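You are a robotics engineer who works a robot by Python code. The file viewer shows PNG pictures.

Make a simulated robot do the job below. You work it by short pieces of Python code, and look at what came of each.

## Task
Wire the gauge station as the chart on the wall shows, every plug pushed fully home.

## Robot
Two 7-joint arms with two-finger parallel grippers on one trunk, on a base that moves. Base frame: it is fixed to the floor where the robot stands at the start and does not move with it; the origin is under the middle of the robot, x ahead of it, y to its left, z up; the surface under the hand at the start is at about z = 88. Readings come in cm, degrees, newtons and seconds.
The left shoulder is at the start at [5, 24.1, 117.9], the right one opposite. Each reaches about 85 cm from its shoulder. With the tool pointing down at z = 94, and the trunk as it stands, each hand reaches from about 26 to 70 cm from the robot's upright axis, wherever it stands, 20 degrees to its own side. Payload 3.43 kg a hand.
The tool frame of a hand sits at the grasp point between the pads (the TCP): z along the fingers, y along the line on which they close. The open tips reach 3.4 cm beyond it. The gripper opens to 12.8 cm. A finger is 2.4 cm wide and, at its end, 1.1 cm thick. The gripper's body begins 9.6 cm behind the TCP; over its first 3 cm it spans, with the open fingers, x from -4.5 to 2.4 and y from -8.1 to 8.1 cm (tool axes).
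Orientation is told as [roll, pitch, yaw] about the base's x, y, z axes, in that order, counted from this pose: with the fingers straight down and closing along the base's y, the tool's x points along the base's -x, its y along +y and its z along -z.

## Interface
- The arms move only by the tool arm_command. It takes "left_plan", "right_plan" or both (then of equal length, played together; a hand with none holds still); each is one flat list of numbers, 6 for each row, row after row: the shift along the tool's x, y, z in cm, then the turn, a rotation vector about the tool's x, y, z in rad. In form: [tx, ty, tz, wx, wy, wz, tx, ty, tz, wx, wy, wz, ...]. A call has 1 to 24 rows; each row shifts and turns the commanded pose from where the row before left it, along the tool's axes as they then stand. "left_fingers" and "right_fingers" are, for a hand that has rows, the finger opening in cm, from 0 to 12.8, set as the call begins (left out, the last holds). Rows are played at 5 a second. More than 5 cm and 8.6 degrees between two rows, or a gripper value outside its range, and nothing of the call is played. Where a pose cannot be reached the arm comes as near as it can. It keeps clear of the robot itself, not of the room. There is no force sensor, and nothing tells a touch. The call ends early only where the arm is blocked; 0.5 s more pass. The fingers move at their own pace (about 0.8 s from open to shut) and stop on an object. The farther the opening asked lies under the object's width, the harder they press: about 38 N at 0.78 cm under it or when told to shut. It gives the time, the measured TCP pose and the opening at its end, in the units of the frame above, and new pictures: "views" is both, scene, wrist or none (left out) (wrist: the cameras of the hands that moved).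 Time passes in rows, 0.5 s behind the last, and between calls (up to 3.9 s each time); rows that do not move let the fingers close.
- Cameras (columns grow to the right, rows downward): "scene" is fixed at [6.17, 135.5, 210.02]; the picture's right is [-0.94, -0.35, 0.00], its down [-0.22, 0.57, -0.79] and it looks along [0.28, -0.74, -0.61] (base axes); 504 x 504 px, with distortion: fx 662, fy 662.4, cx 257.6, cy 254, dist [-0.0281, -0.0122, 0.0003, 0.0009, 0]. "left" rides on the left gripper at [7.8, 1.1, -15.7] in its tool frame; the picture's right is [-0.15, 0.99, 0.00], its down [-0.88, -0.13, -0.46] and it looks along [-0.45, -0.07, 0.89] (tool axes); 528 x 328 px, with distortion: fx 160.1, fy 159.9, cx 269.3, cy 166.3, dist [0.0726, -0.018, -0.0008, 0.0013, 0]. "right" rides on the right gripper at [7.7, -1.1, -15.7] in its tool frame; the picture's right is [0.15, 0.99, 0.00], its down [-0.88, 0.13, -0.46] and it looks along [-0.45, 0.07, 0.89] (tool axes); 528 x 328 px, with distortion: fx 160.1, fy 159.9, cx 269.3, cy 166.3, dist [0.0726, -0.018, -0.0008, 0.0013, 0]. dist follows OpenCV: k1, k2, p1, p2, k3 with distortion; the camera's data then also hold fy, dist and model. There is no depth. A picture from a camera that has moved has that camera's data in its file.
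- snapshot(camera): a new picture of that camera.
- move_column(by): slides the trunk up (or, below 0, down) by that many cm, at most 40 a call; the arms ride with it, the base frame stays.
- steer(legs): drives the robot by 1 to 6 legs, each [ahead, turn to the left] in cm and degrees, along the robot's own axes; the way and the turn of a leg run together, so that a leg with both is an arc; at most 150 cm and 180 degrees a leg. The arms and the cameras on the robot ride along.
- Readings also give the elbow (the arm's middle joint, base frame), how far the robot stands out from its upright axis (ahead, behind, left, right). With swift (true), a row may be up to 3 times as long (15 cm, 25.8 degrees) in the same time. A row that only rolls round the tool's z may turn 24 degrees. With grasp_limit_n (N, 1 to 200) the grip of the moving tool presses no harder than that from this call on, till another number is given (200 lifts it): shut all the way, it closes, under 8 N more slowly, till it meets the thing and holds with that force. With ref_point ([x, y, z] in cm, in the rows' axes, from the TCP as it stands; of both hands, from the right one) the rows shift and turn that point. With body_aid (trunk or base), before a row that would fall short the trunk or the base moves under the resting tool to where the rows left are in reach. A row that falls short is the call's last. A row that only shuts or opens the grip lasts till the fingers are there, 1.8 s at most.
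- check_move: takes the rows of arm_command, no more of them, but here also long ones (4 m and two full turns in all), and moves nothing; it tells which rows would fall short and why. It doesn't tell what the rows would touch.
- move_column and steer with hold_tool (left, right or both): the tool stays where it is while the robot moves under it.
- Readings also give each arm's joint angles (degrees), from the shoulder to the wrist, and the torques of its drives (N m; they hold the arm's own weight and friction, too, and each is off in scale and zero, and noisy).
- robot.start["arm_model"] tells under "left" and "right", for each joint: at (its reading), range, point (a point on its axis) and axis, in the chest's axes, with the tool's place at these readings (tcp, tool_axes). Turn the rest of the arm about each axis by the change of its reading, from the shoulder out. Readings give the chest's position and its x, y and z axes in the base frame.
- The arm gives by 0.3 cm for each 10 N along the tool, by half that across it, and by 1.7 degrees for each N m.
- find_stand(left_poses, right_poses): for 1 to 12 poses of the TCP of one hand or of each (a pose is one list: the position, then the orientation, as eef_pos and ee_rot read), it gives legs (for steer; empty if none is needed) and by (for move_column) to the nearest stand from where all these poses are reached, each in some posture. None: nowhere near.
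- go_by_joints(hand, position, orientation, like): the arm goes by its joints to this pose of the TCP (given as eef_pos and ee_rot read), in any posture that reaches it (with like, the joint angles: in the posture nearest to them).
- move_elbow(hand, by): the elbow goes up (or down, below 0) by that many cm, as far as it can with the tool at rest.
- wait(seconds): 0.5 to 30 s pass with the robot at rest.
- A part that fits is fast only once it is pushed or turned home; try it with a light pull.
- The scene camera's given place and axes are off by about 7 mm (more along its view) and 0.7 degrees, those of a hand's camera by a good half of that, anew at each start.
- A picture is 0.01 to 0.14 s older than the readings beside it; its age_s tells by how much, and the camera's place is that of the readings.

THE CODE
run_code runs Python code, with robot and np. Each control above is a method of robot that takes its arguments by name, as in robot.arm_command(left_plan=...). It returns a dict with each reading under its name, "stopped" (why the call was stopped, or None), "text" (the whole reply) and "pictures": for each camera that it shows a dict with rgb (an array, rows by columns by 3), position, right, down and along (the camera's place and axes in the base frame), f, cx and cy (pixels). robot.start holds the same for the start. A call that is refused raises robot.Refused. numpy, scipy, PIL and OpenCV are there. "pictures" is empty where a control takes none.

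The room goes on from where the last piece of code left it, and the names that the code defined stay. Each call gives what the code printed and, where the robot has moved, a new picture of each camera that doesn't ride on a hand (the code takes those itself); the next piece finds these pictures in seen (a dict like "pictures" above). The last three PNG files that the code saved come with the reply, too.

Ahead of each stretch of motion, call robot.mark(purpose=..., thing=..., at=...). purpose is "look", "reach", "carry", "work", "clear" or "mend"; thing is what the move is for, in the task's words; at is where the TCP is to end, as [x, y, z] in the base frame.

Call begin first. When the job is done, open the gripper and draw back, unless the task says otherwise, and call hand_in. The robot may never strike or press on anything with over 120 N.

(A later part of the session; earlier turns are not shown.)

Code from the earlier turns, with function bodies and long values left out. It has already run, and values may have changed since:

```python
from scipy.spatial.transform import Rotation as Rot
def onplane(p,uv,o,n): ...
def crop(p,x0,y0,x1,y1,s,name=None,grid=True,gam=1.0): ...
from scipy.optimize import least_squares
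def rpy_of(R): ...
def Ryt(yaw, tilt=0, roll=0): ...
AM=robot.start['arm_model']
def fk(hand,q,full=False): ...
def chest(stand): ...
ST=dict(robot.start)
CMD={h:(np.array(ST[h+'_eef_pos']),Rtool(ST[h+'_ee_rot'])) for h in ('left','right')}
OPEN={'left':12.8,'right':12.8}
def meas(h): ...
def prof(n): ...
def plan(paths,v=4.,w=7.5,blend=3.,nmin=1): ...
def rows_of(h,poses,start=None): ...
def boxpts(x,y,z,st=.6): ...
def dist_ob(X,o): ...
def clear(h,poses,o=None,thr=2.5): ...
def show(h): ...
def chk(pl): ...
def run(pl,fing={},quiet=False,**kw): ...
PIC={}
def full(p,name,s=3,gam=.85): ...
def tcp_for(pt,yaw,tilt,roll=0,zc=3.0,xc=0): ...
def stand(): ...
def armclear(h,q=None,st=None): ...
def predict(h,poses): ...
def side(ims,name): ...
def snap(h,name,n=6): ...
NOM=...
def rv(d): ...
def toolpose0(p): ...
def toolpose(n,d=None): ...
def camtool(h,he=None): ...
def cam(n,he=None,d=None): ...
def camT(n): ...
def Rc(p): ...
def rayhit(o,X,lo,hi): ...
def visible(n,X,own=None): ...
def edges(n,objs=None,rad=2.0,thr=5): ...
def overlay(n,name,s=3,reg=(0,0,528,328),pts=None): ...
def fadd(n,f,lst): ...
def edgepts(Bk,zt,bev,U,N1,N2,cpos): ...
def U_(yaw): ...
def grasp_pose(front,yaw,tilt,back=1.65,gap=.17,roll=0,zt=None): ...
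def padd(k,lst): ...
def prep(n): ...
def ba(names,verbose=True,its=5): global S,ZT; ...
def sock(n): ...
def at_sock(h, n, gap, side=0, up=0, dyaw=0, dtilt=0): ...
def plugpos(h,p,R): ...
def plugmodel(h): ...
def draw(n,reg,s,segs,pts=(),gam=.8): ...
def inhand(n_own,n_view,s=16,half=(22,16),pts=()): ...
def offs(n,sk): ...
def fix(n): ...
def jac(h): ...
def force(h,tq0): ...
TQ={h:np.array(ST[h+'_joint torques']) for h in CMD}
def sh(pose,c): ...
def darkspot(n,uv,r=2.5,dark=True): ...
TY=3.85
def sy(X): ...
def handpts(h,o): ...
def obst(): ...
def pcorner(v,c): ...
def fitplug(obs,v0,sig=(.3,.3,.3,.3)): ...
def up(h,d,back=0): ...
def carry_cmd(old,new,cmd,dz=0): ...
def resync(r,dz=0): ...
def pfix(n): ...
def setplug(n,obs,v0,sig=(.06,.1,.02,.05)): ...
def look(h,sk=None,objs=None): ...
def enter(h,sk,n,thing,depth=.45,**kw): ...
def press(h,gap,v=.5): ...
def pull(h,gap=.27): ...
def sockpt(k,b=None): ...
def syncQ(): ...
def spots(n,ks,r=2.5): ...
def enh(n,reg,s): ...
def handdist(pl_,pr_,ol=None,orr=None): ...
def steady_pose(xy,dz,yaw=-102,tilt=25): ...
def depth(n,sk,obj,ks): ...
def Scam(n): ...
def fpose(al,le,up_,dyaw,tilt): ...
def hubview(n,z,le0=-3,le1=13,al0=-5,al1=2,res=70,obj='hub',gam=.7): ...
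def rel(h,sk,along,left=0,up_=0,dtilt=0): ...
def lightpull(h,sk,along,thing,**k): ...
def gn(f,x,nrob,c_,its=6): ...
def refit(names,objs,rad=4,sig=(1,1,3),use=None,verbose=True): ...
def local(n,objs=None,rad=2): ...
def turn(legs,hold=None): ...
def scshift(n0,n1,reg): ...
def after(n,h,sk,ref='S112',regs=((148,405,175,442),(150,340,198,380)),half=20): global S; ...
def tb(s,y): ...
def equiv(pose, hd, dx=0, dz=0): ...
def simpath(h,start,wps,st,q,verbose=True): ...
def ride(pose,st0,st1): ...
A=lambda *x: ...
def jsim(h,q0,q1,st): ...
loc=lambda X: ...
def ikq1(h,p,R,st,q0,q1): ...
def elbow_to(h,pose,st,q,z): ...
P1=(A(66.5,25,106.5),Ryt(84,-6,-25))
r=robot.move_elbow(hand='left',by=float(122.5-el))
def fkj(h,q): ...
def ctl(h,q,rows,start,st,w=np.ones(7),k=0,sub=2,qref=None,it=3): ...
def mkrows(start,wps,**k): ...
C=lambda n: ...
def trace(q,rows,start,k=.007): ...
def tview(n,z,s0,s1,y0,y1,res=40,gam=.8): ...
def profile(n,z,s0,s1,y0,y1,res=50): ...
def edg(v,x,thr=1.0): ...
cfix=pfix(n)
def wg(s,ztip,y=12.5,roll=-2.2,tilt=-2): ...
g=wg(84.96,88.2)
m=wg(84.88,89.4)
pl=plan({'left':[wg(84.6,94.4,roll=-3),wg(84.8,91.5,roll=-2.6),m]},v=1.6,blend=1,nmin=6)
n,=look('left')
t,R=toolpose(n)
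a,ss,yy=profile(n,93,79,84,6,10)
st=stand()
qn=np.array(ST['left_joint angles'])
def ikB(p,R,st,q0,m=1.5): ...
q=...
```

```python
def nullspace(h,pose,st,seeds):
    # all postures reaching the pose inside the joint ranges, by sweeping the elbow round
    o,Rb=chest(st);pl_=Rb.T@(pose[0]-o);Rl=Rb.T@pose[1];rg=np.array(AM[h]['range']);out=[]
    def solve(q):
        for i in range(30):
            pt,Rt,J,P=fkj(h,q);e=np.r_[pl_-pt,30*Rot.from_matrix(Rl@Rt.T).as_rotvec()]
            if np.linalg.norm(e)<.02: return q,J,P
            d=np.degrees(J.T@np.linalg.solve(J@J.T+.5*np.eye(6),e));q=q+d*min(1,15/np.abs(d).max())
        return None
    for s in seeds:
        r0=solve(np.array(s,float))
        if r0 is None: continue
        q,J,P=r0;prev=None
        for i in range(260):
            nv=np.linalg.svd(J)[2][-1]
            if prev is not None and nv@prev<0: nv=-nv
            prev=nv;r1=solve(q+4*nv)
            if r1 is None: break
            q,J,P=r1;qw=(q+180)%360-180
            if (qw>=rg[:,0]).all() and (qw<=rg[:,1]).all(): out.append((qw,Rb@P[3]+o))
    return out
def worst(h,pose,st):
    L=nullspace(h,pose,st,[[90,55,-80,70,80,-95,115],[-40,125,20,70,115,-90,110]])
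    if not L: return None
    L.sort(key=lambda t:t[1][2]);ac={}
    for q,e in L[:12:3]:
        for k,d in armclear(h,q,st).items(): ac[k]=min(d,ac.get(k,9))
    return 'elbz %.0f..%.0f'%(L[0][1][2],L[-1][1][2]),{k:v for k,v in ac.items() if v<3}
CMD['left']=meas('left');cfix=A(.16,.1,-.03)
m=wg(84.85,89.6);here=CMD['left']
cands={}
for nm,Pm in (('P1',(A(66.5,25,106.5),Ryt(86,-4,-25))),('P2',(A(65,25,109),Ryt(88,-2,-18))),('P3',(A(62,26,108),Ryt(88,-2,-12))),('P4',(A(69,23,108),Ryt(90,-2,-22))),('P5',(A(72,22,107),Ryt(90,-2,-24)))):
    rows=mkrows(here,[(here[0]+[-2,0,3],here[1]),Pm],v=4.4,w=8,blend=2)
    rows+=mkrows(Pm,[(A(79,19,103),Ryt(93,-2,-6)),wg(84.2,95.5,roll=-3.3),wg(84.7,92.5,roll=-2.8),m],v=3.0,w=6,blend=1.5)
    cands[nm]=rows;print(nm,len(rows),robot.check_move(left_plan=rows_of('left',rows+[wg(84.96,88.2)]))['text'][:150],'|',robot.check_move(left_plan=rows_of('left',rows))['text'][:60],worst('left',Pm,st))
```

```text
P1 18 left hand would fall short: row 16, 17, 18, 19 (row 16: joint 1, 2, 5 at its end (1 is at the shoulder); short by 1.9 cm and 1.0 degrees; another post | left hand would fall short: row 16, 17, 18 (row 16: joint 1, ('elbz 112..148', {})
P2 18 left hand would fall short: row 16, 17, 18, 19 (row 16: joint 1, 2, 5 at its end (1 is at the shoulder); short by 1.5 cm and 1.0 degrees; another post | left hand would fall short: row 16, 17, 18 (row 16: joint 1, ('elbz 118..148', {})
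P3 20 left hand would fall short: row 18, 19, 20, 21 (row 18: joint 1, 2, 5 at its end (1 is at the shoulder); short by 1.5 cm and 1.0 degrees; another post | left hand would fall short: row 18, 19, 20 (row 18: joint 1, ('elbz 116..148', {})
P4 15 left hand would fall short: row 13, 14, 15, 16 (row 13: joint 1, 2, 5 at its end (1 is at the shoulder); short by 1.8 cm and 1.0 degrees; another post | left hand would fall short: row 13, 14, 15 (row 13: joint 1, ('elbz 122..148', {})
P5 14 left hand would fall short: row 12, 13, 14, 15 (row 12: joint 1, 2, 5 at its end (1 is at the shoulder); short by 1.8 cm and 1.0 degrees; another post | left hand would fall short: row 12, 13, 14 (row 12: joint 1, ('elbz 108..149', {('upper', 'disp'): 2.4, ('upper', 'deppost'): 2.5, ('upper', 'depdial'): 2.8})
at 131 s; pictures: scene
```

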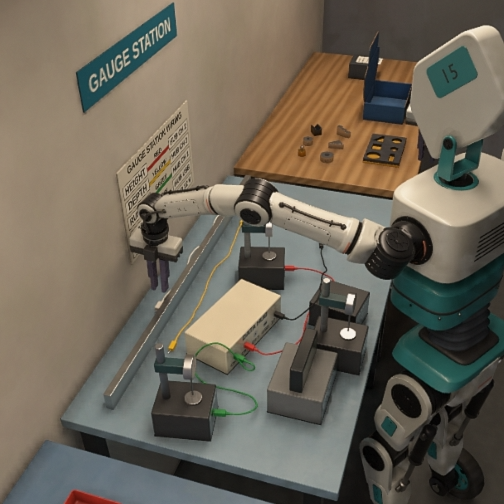

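```python
for tl in (4,8,12):
    pre2=wg(83.6,95.2,y=12,roll=-3.5,tilt=tl);print(tl,round(ikB(*pre2,st,qn,.01)[1],2),ikq1('left',*pre2,st,A(85,50,-80,45,85,-85,115),85)[0].round(),clear('left',[pre2]))
def gate(pl,extra=None):
    a={h+'_plan':rows_of(h,list(p)+(list(extra[h]) if extra and h in extra else [])) for h,p in pl.items()}
    t=robot.check_move(**a)['text'];ok=t.strip().startswith('every row is in reach');print(len(next(iter(pl.values()))),'rows:',t[:300]);
    for h,p in pl.items(): print(h,clear(h,p))
    return ok
pl=plan({'left':[(here[0]+[-2.2,0,4.5],here[1]),(A(74,21,108),Ryt(88,-4,-12)),P1]},v=3.6,w=7,blend=2.5)
if gate(pl):
    robot.mark(purpose='mend',thing='white lead: change the arm posture to reach its plug',at=list(map(float,P1[0])))
    run(pl);print(armclear('left'))
    for tl in (4,8,12):
        pre2=wg(83.6,95.2,y=12,roll=-3.5,tilt=tl)
        pl=plan({'left':[(A(74,21,108),Ryt(88,-2,-12)),(pre2[0]+[-1.5,0,4],pre2[1]),pre2]},v=2.5,w=6);gate(pl)
```

```text
4 0.21 [ 85.  48. -79.  44.  77. -91. 119.] {('finger', 'rail'): (2.01, 0), ('body', 'wall'): (1.93, 0)}
8 0.66 [ 85.  45. -79.  42.  74. -93. 119.] {('finger', 'rail'): (1.93, 0), ('body', 'wall'): (1.91, 0)}
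12 1.21 [ 85.  42. -79.  40.  70. -95. 120.] {('finger', 'rail'): (1.85, 0), ('body', 'wall'): (1.89, 0)}
8 rows: every row is in reach
left {('body', 'wall'): (2.04, 0)}
left [ 66.42  24.86 106.62] [-25.3   5.5  81.1] err [-0.08 -0.14  0.12] [-0.09 -0.17 -0.34] open 1.84 q [13.8, 128.3, -33.1, 116.9, 111.1, -37.3, 120.7] elb [33.14, 41.55, 140.66] chest z 122.67
{}
11 rows: every row is in reach
left {('body', 'wall'): (1.93, 10), ('finger', 'rail'): (2.01, 10)}
11 rows: every row is in reach
left {('body', 'wall'): (1.91, 10), ('finger', 'rail'): (1.93, 10)}
11 rows: every row is in reach
left {('body', 'wall'): (1.89, 10), ('finger', 'rail'): (1.85, 10)}
at 133 s; pictures: scene
```

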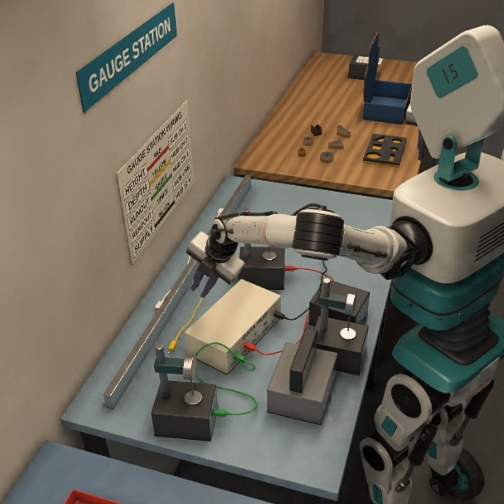

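```python
qn=np.array(ST['left_joint angles']);q2,e2=elbow_to('left',CMD['left'],stand(),qn,123.5);print(q2.round(),e2)
if 70<q2[0]<110:
    r=robot.move_elbow(hand='left',by=float(123.5-ST['left_elbow'][2]));ST.update(r);print(r['stopped']);show('left')
    pre2=wg(84.2,94.6,roll=-3.3)
    pl=plan({'left':[(A(75,21,106),Ryt(89,-3,-13)),(pre2[0]+[-1.5,0,3],pre2[1]),pre2]},v=3,w=6);gate(pl,{'left':[wg(84.85,89.6),wg(84.96,88.2)]})
    trace(np.array(ST['left_joint angles']),pl['left'],CMD['left'])
```

```text
[ 86. 103. -76. 116.  85. -74. 127.] [ 34.02  47.52 123.51]
None
left [ 66.46  24.99 106.56] [-25.1   5.5  81.2] err [-0.04 -0.01  0.06] [-0.06  0.03 -0.26] open 1.84 q [78.0, 103.1, -70.0, 116.6, 85.9, -72.5, 126.9] elb [33.98, 47.66, 124.37] chest z 122.73
9 rows: every row is in reach
left {('finger', 'rail'): (1.47, 8), ('body', 'wall'): (1.29, 8)}
    q1 [77, 77, 77, 78, 78, 79, 80, 79, 79] elbz [124, 123, 122, 121, 120, 120, 120, 119, 119] [ 80.  49. -66.  41.  74. -91. 113.] {('upper', 'deppost'): 4.4, ('fore', 'wall'): 4.7}
at 135 s; pictures: scene
```

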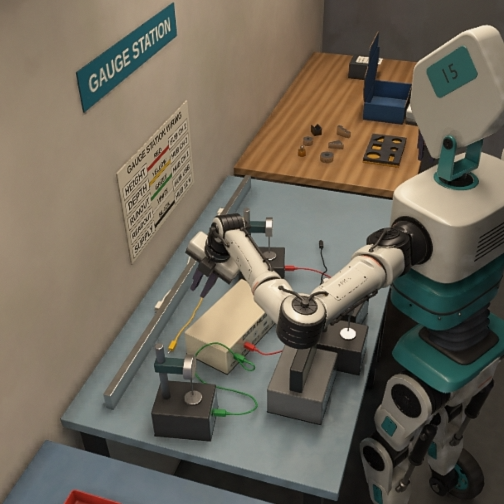

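```python
robot.mark(purpose='reach',thing='white lead, plug for HUB USB',at=list(map(float,g[0])))
run(pl);print(armclear('left'))
def wlook():
    n,=look('left');t,R=toolpose(n);print('tips',sy(t+R@[0,0,3.4]),rpy_of(R),pfix(n))
    for y0,y1 in ((11.9,12.5),(13.6,14.2)):
        a,ss,yy=profile(n,88.8,83,87,y0,y1);print('plug',y0,edg(a.mean(1),ss,4))
    a,ss,yy=profile(n,88.8,84.3,85.4,10,16.5);print('len',edg(a.mean(0),yy,2))
    a,ss,yy=profile(n,93,79,84,6,10);print('rail',edg(a.mean(1),ss,4))
    return n
n=wlook()
```

```text
left [82.94 18.12 98.01] [-3.2  1.8 93.5] err [-0.19 -0.21  0.05] [ 0.19  0.11 -0.24] open 1.84 q [81.1, 49.7, -70.6, 42.5, 77.2, -90.4, 114.2] elb [52.83, 27.7, 119.91] chest z 122.58
{('upper', 'deppost'): 4.7, ('fore', 'wall'): 4.9}
L123 DP [-0.07 -0.05 -0.03 -0.   -0.07  0.17] {'hub': (45, 0.33)}
tips [84.01 12.43 94.58] [-3.32  1.82 93.68] [ 0.34  0.19 -0.01]
plug 11.9 [(85.64, 7.9), (84.0, -9.6)]
plug 13.6 [(85.7, 7.0), (85.6, 7.9), (84.04, -7.9), (84.0, -7.9), (83.94, -8.3)]
len [(14.86, 2.5), (14.3, 5.2), (11.66, -5.3)]
rail [(83.2, -5.6), (82.0, 12.8), (80.32, -14.0)]
at 137 s; pictures: scene
```

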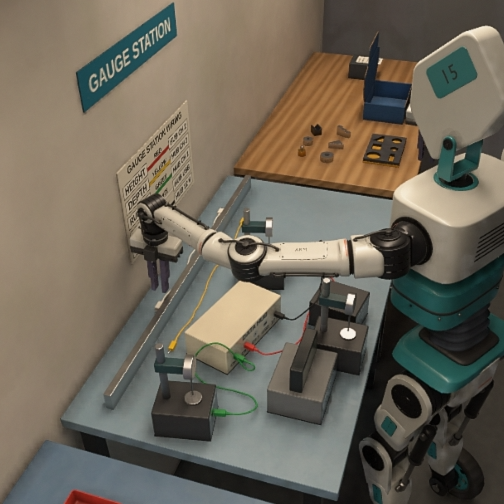

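```python
cfix=A(.3,.16,-.02)
m=wg(84.85,89.35,y=12.42,roll=-2.3)
pl=plan({'left':[wg(84.65,93.6,y=12.45,roll=-3),wg(84.8,91.5,y=12.42,roll=-2.6),m]},v=1.5,blend=.8,nmin=6)
TQ['left']=np.array(ST['left_joint torques'])
if gate(pl):
    run(pl);n=wlook();print('force',force('left',TQ['left']),armclear('left'))
    full(PIC[n],'a_'+n+'.png');crop(PIC[n],236,130,306,180,18,'b_'+n+'.png',gam=.8)
```

```text
6 rows: every row is in reach
left {('finger', 'rail'): (0.58, 5), ('body', 'wall'): (0.26, 5), ('finger', 'table'): (1.26, 5)}
left [83.79 18.2  92.85] [-2.4  1.6 93.6] err [-0.19 -0.16  0.12] [ 0.4  -0.07 -0.17] open 1.84 q [77.4, 43.7, -70.0, 30.7, 76.5, -84.9, 108.4] elb [53.47, 24.35, 118.35] chest z 122.58
L124 DP [-0.07  0.01  0.03  0.01  0.01  0.05] {'hub': (17, 0.6)}
tips [84.93 12.5  89.45] [-2.48  1.59 93.65] [ 0.24  0.1  -0.12]
plug 11.9 [(85.68, 10.3), (85.62, 10.2), (84.08, -9.2)]
plug 13.6 [(85.68, 8.1), (85.62, 8.1), (84.06, -10.7)]
len [(15.0, 2.7), (14.9, 2.1), (14.46, 3.7), (11.74, -4.6)]
rail [(83.4, -5.9), (82.38, 5.0), (82.02, 19.6), (80.34, -19.9), (80.2, 7.9)]
force [-0.24  1.19  0.55] {('upper', 'deppost'): 3.5, ('fore', 'wall'): 3.6}
at 139 s; pictures: scene, a_L124.png, b_L124.png
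```

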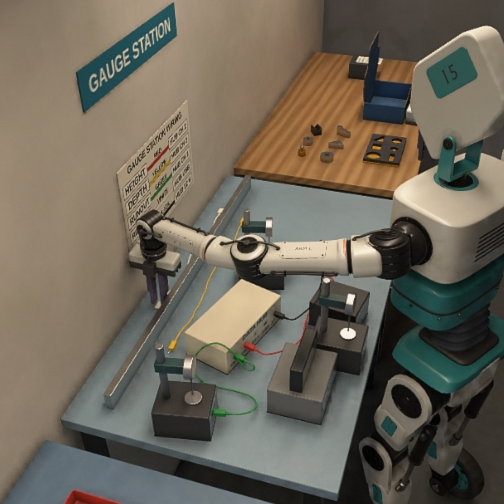

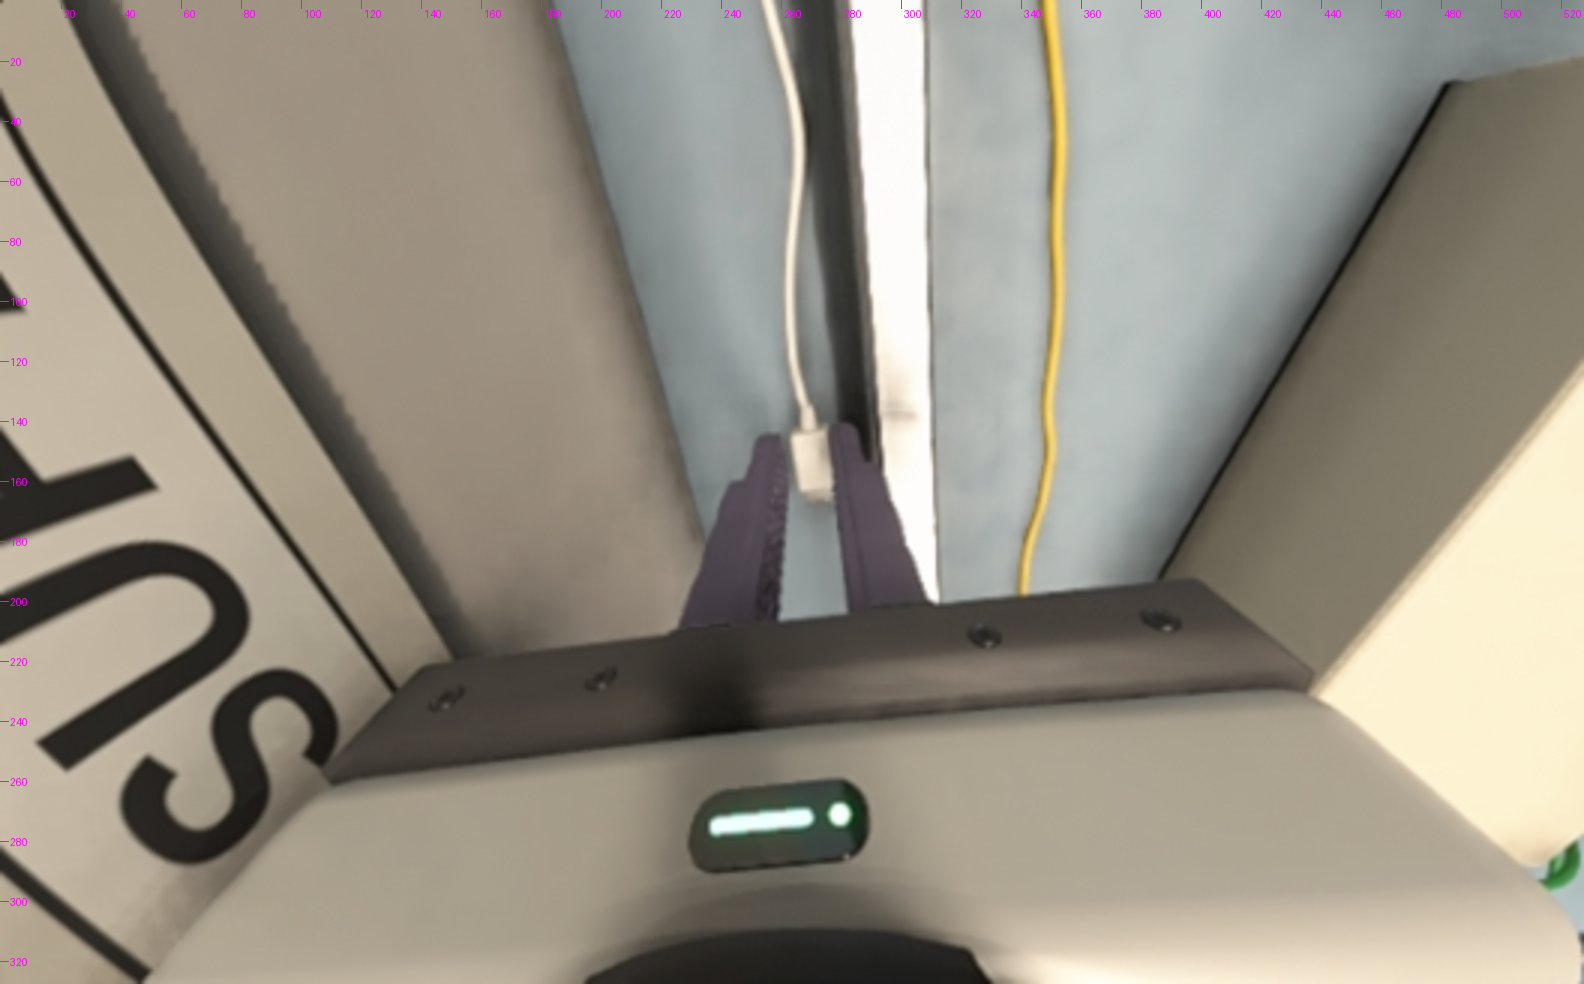

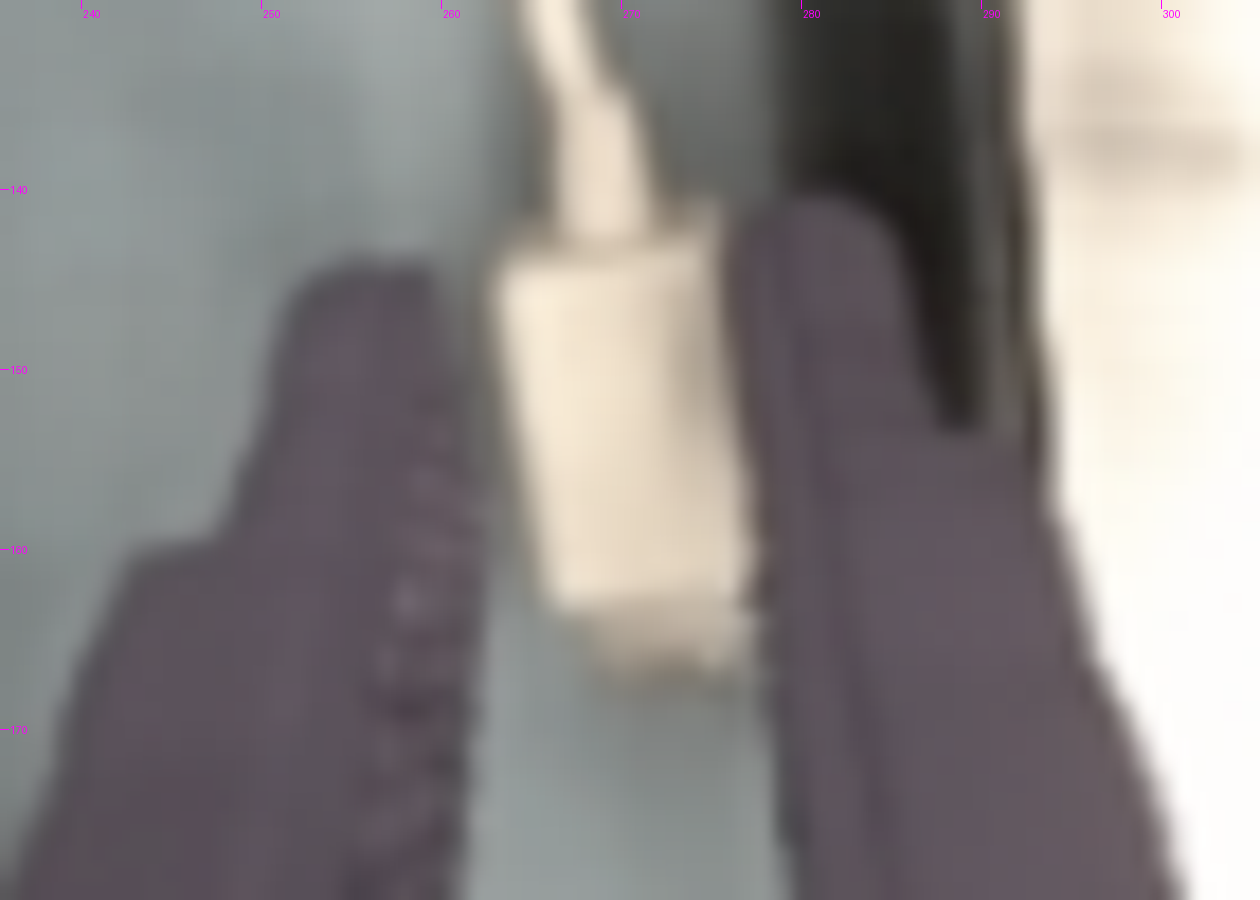

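```python
p0,R0=CMD['left'];us=U_(TY)
e1=(p0-.11*us+[0,0,-.45],R0);e2=(p0-.10*us+[0,0,-.85],R0);e3=(p0-.03*us+[0,0,-1.26],R0)
pl={'left':[(p0-.08*us+[0,0,-.15],R0),e1,e2,e3]}
if gate(pl):
    run(pl);n=wlook();F=force('left',TQ['left']);print('force',F)
    crop(PIC[n],236,130,306,180,18,'b_'+n+'.png',gam=.8)
    if F[2]>-5 and meas('left')[0][2]<e3[0][2]+.3:
        run({'left':[e3]*3},{'left':0});n=wlook();print('force',force('left',TQ['left']))
        crop(PIC[n],246,130,296,180,20,'c_'+n+'.png',gam=.8)
```

```text
4 rows: every row is in reach
left {('finger', 'rail'): (0.14, 2), ('finger', 'table'): (-0.0, 3), ('body', 'wall'): (0.29, 3)}
left [83.81 18.22 92.12] [-2.2  1.5 93.6] err [-0.14 -0.14  0.65] [ 0.49  0.13 -0.17] open 1.88 q [76.8, 43.0, -69.7, 29.2, 76.4, -84.3, 107.7] elb [53.36, 24.07, 117.62] chest z 122.44
L125 DP [-0.08  0.02  0.04  0.01  0.02  0.04] {'hub': (17, 0.66)}
tips [84.87 12.49 88.81] [-2.24  1.51 93.63] [ 0.25  0.11 -0.74]
plug 11.9 [(85.76, 13.8), (84.06, -10.4)]
plug 13.6 [(85.74, 10.0), (84.1, -9.9), (84.02, -11.0)]
len [(14.98, 3.0), (14.48, 3.4), (11.74, -5.0)]
rail [(83.46, -5.2), (82.44, 5.1), (82.08, 19.6), (80.42, -21.0), (80.28, 8.3)]
force [  1.91  -0.14 -11.58]
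at 140 s; pictures: scene, b_L125.png
```

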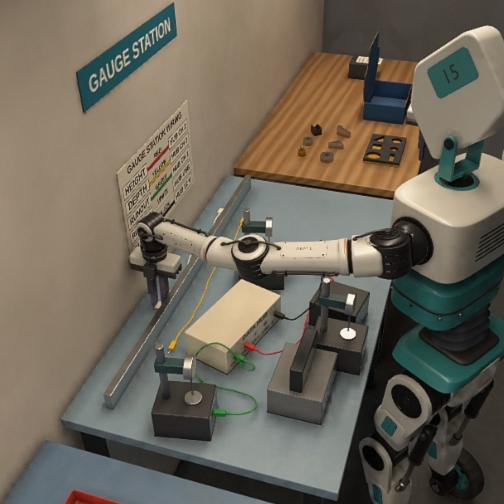

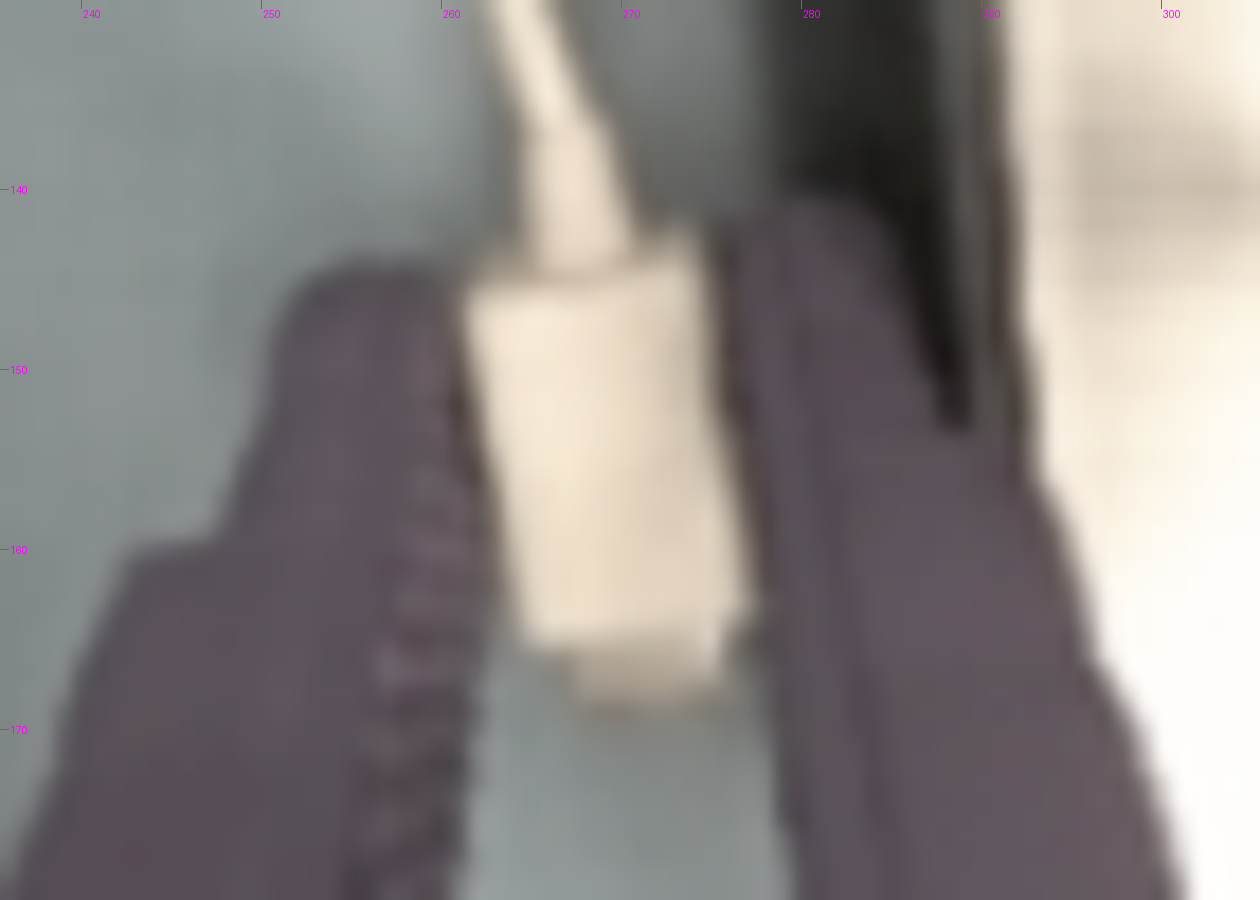

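```python
T=np.array([robot.snapshot(camera='left')['left_joint torques'] for _ in range(12)]) if 'left_joint torques' in robot.snapshot(camera='left') else None
print(None if T is None else (T.mean(0),T.std(0)));print(TQ['left'],ST['left_joint torques'])
side([crop(PIC['L124'],270,135,305,175,18,gam=.55),crop(PIC['L125'],270,135,305,175,18,gam=.55)],'e_L125.png')
snap('scene','S125',16);crop(PIC['S125'],125,240,195,330,11,'f_L125.png',gam=.7)
```

```text
None
[17.16  1.67  5.77  1.   -0.21  0.02 -0.02] [12.19, 0.44, 2.17, 0.04, -0.15, 0.36, -0.04]
at 140 s; pictures: e_L125.png, f_L125.png
```

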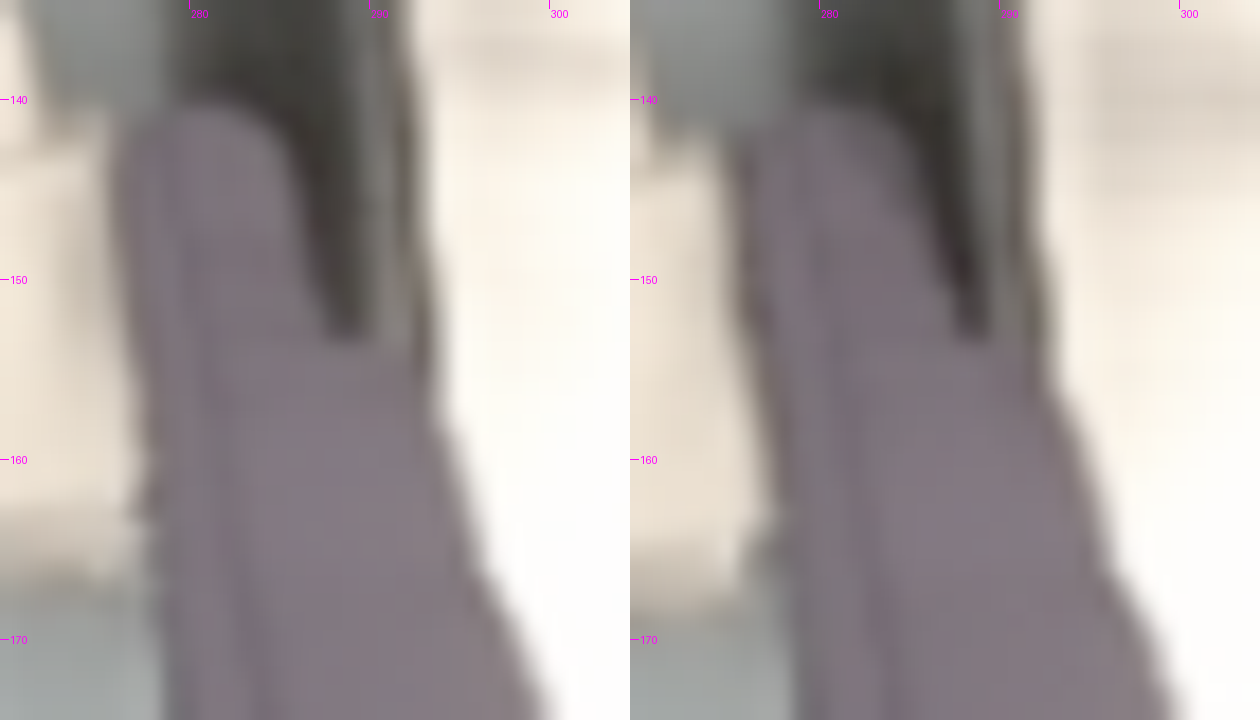

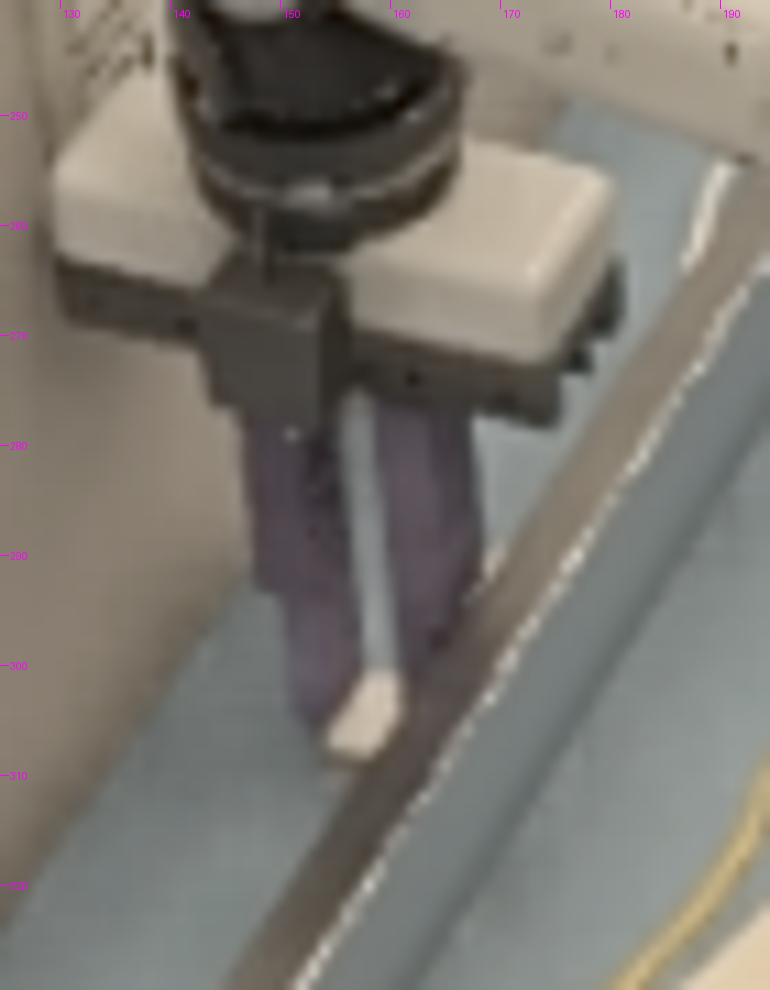

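```python
def about_tips(pose,droll,d):
    p,R=pose;tip=p+R@[0,0,3.4];R2=Rot.from_rotvec(np.radians(droll)*U_(93.85)).as_matrix()@R
    return tip+d-R2@[0,0,3.4],R2
b0=(p0,R0)
rows=[about_tips(b0,.3,-.06*us+[0,0,-.6]),about_tips(b0,1.4,-.02*us+[0,0,-.45]),about_tips(b0,1.4,-.02*us+[0,0,-.5]),about_tips(b0,1.4,-.01*us+[0,0,-.8]),about_tips(b0,1.3,.02*us+[0,0,-1.05]),about_tips(b0,1.2,.03*us+[0,0,-1.24])]
print(rpy_of(R0),rpy_of(rows[-1][1]));pl={'left':rows}
if gate(pl):
    run(pl);n=wlook();F=force('left',TQ['left']);print('force',F)
    crop(PIC[n],236,130,306,180,18,'b_'+n+'.png',gam=.8)
```

```text
[-2.3   2.   93.77] [-1.1   2.   93.81]
6 rows: every row is in reach
left {('finger', 'rail'): (0.2, 0), ('finger', 'table'): (0.06, 5), ('body', 'wall'): (-0.05, 4)}
left [84.59 18.39 91.64] [-5.5  1.4 94.1] err [0.51 0.02 0.15] [ 0.9  -4.35  0.42] open 1.87 q [75.9, 42.6, -69.6, 27.8, 75.7, -80.4, 107.4] elb [53.46, 23.62, 117.61] chest z 122.5
L126 DP [0. 0. 0. 0. 0. 0.] {}
tips [86.21 13.32 88.2 ] [-7.46  0.49 94.86] [-0.6  -0.7  -0.08]
plug 11.9 [(85.4, -12.6), (85.28, -7.7), (84.04, 4.1)]
plug 13.6 [(85.58, -4.8), (85.44, -4.2)]
len [(11.88, 2.8)]
rail [(82.92, -6.9), (81.78, 4.5), (81.7, 4.4), (81.54, 16.5), (79.88, -17.9), (79.74, 8.2)]
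force [17.17 28.18 -3.94]
at 143 s; pictures: scene, b_L126.png
```

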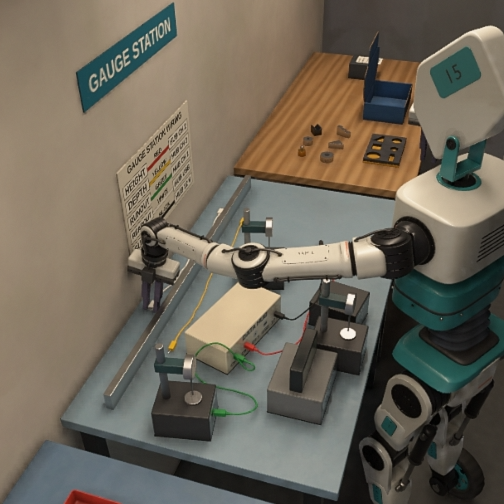

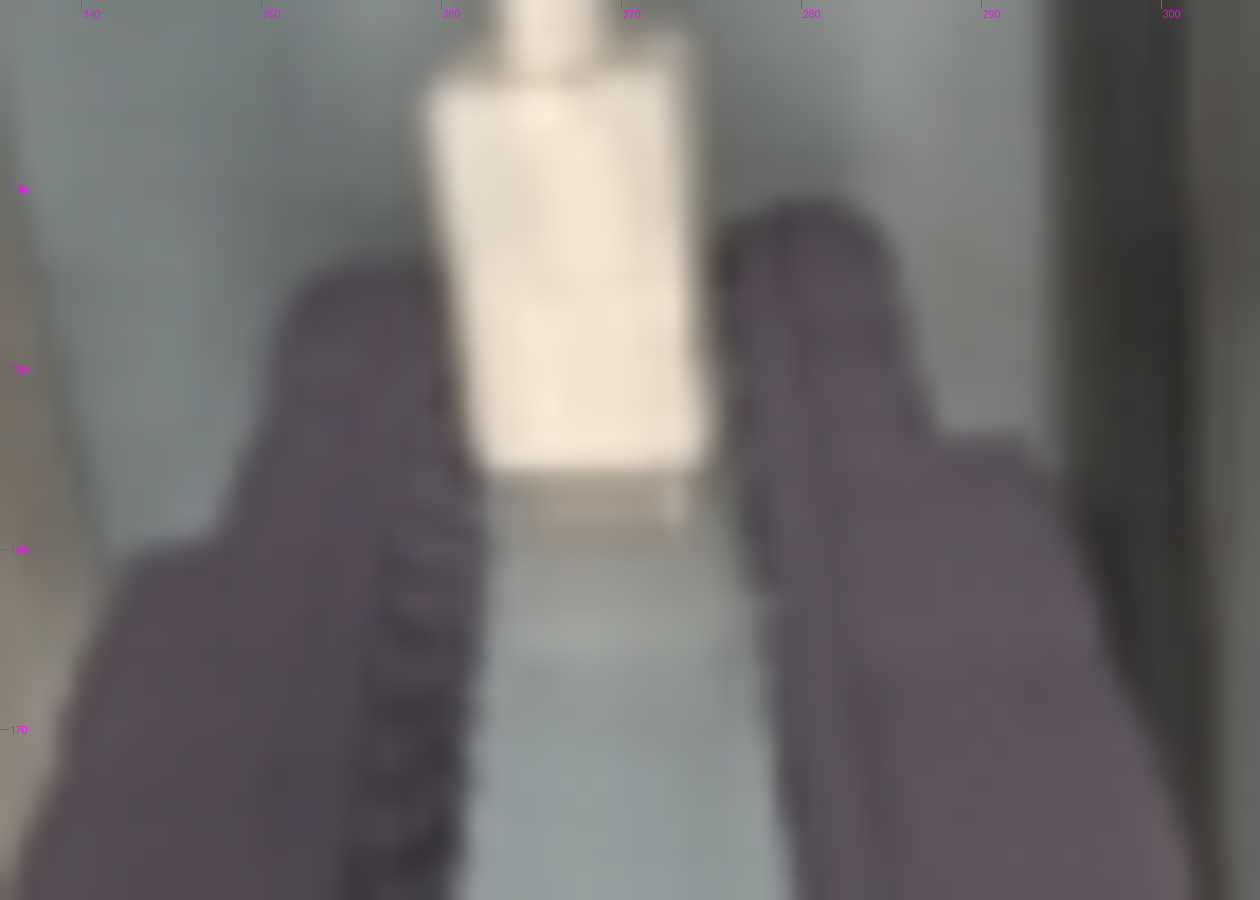

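```python
print(ST['text']);print(TQ['left'])
snap('scene','S126',16);side([crop(PIC['S125'],115,195,215,325,7,gam=.7),crop(PIC['S126'],115,195,215,325,7,gam=.7)],'f_L126.png')
full(PIC[n],'a_'+n+'.png');crop(PIC['S126'],200,200,440,340,6,'g_L126.png',gam=.7)
o,Rb=chest(stand());p_,R_=fk('left',ST['left_joint angles']);print(o+Rb@p_,rpy_of(Rb@R_))
```

```text
t: 141.9
left_eef_pos: [84.59, 18.39, 91.64]
left_ee_rot: [-5.5, 1.4, 94.1]
left_opening: 1.87
left_joint angles: [75.9, 42.6, -69.6, 27.8, 75.7, -80.4, 107.4]
left_joint torques: [15.68, 20.83, 1.73, -11.93, -3.33, 2.88, 1.65]
left_elbow: [53.46, 23.62, 117.61]
right_eef_pos: [23.7, -41.1, 117.87]
right_ee_rot: [0.4, -11.6, -93.8]
right_opening: 2.29
right_joint angles: [138.8, 54.9, -107.7, 121.2, -64.5, 103.4, -53.3]
right_joint torques: [7.63, -3.82, 4.51, -2.32, -0.2, 0.11, 0.06]
right_elbow: [-0.68, -51.22, 136.71]
left joints allow a turn about the tool's z of: [270.0, -70.0]
trunk travel left (down, up): [-39.7, 0.4]
robot x, y, heading: [6.77, -0.21, -29.3]
stands out: [64.4, 28.0, 59.4, 55.6]
chest position: [6.5, -0.4, 122.5]
chest axes: [[0.872, -0.4895, 0.0042], [0.4894, 0.872, 0.0062], [-0.0067, -0.0034, 1.0]]
[17.16  1.67  5.77  1.   -0.21  0.02 -0.02]
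[84.48 18.32 91.13] [-5.18  1.6  94.13]
at 143 s; pictures: f_L126.png, a_L126.png, g_L126.png
```

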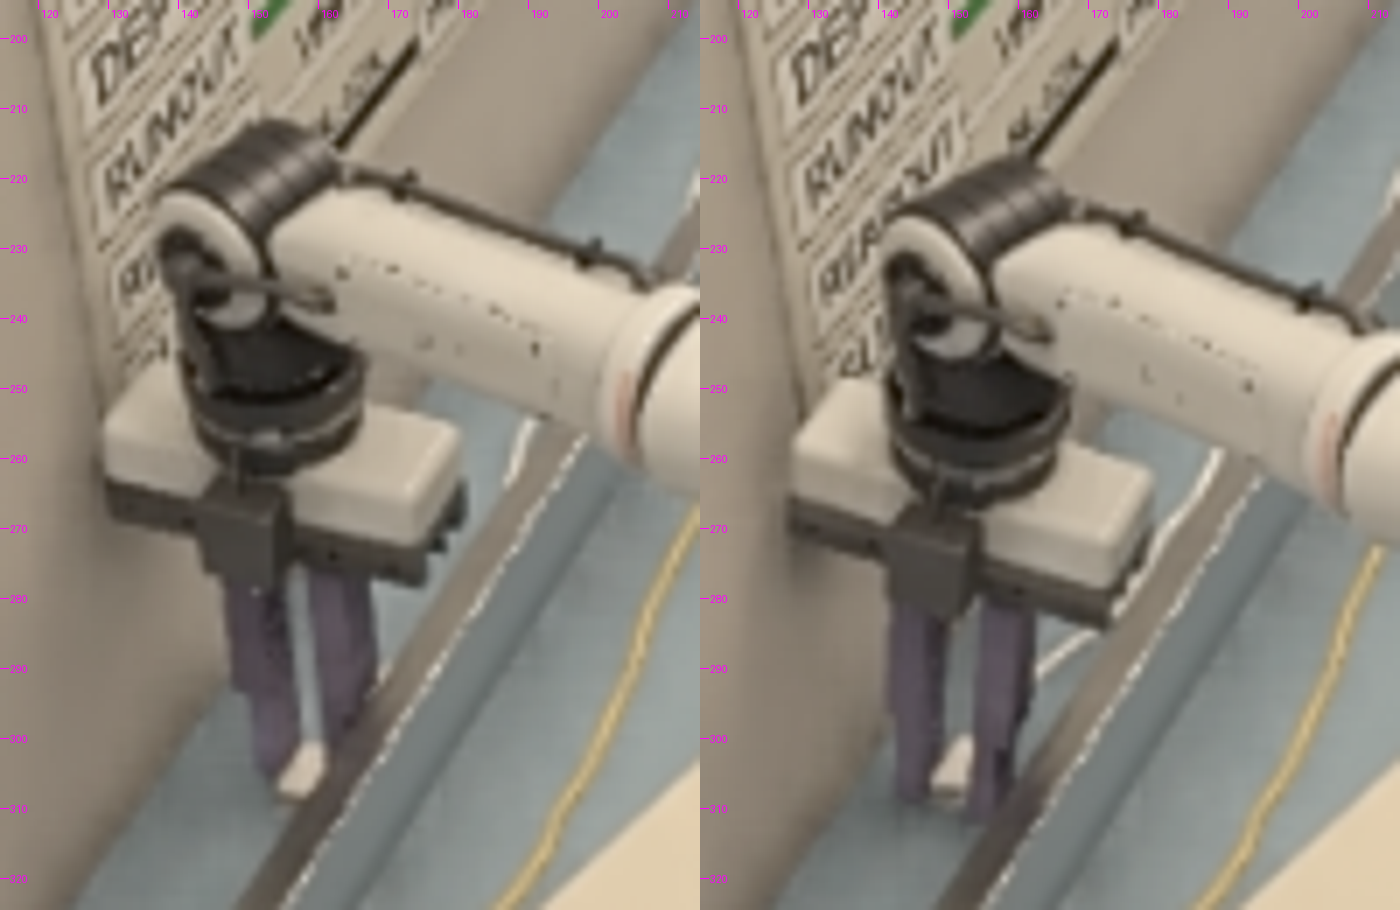

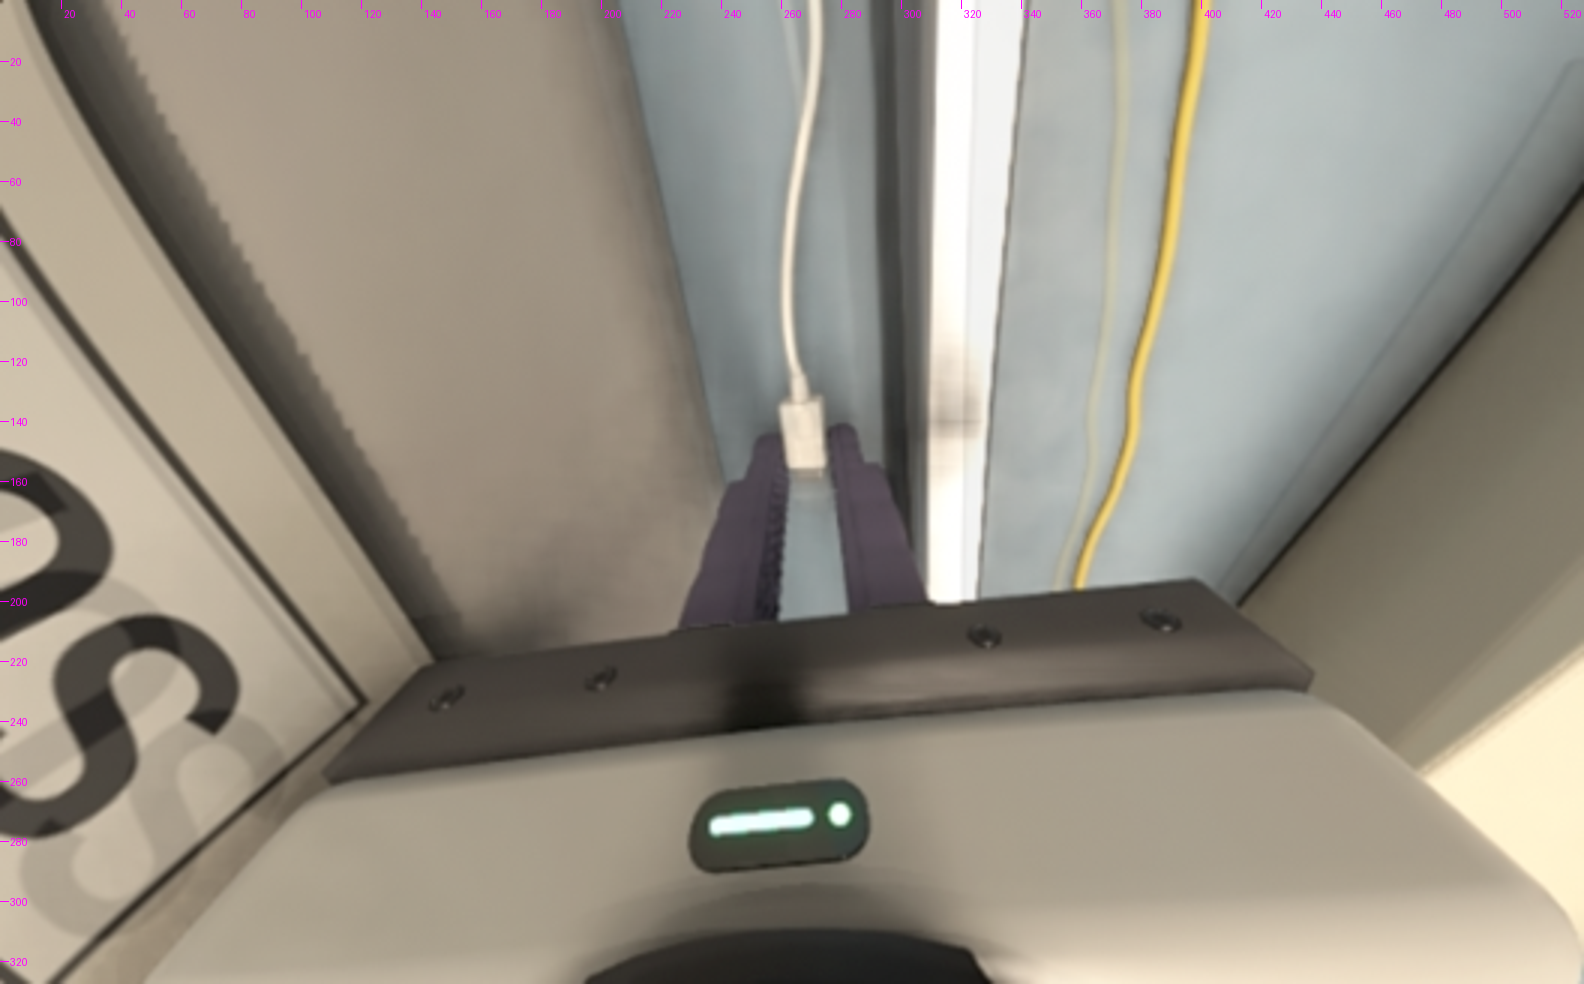

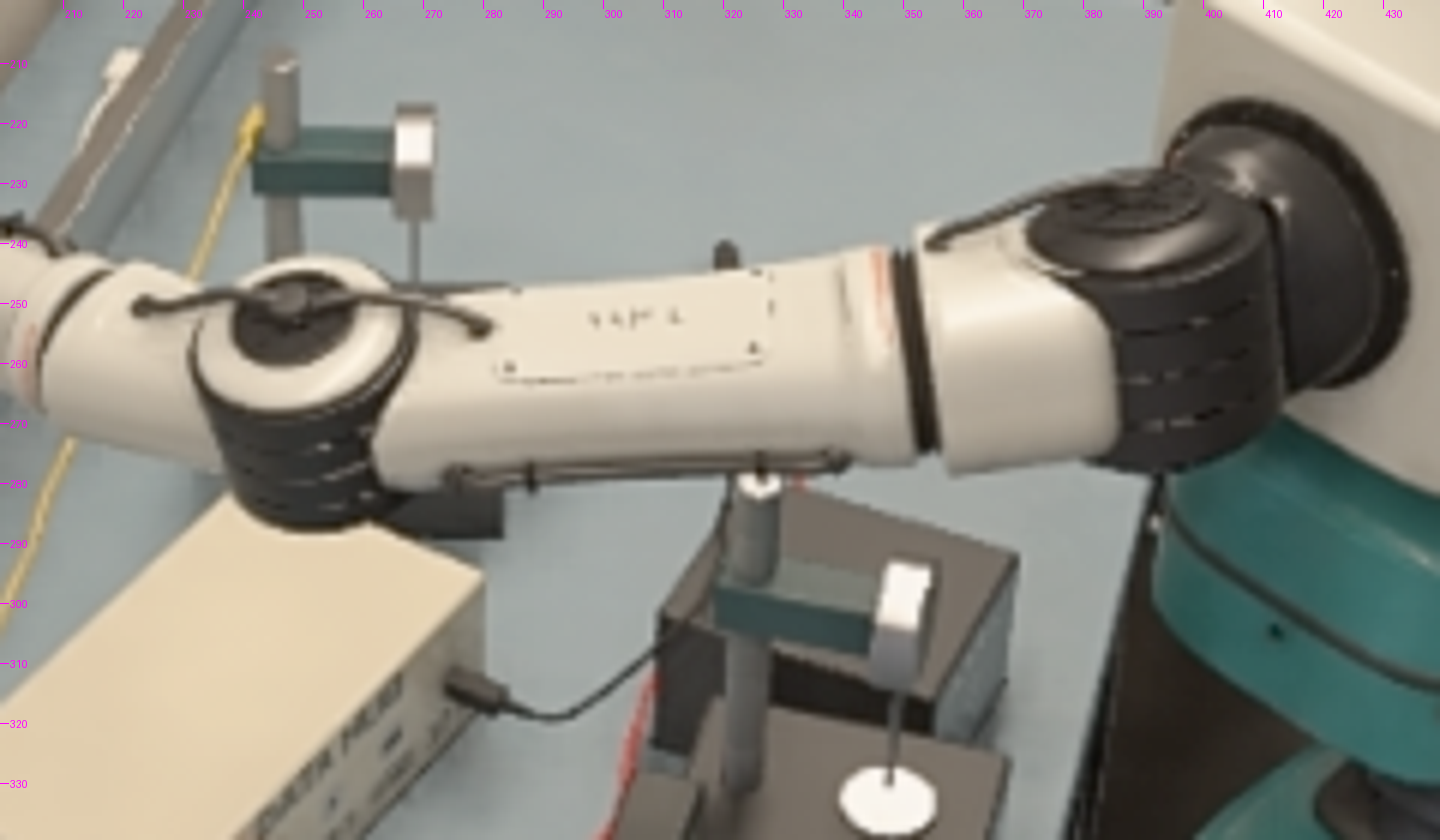

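```python
r_=robot.snapshot(camera='left');print(r_.keys(),r_['text'])
def campose(h='left'):
    p=snap(h,'tmp',4);c,Rn=NOM[h];R2=Rc(p).T@Rn;return p['position']-R2@c,R2
tp,Rp=campose();print(tp,rpy_of(Rp),'tips',sy(tp+Rp@[0,0,3.4]),'cmd',CMD['left'][0],rpy_of(CMD['left'][1]))
for nm,X in (('bar low rear',[2.2,-6.37,-9.6]),('bar low front',[-2.9,-6.37,-9.6]),('top rear',[2.2,-6.37,-15]),('top front',[-2.9,-6.37,-15]),('wrist',[0,0,-23.6])): print(nm,sy(tp+Rp@X).round(2))
o,Rb=chest(stand());pt,Rt,J,P=fkj('left',np.array(ST['left_joint angles']));Jw=np.vstack([Rb@J[:3]/100,Rb@J[3:]/30])
for nm,T_ in (('L126',np.array(ST['left_joint torques'])),('L125',A(12.19,.44,2.17,.04,-.15,.36,-.04))):
    w_,res,*_=np.linalg.lstsq(Jw.T,T_-TQ['left'],rcond=None);F_,M_=w_[:3],w_[3:];print(nm,F_.round(1),M_.round(2),res,'line point',(np.cross(F_,M_)/(F_@F_)*100).round(1),'pitch',(F_@M_/np.linalg.norm(F_)).round(2))
full(PIC['tmp'],'h_L126.png')
```

```text
dict_keys(['stopped', 'text', 'taken', 'pictures']) taken
[85.17 20.07 91.73] [-9.44 -0.38 95.65] tips [86.88 14.34 88.38] cmd [84.08 18.37 91.49] [-1.1   2.   93.81]
bar low rear [ 91.1   12.18 102.23]
bar low front [ 90.94  17.28 102.26]
top rear [ 90.22  12.12 107.56]
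top front [ 90.06  17.22 107.59]
wrist [ 82.46  14.03 115.01]
L126 [ 58.5  27.6 -11.6] [-2.54  9.97  1.14] [5.47] line point [ 3.4 -0.9 15.1] pitch 1.74
L125 [ 10.9  -1.3 -11.4] [ 1.23  2.01 -0.02] [3.12] line point [ 9.1 -5.5  9.4] pitch 0.7
at 143 s; pictures: h_L126.png
```

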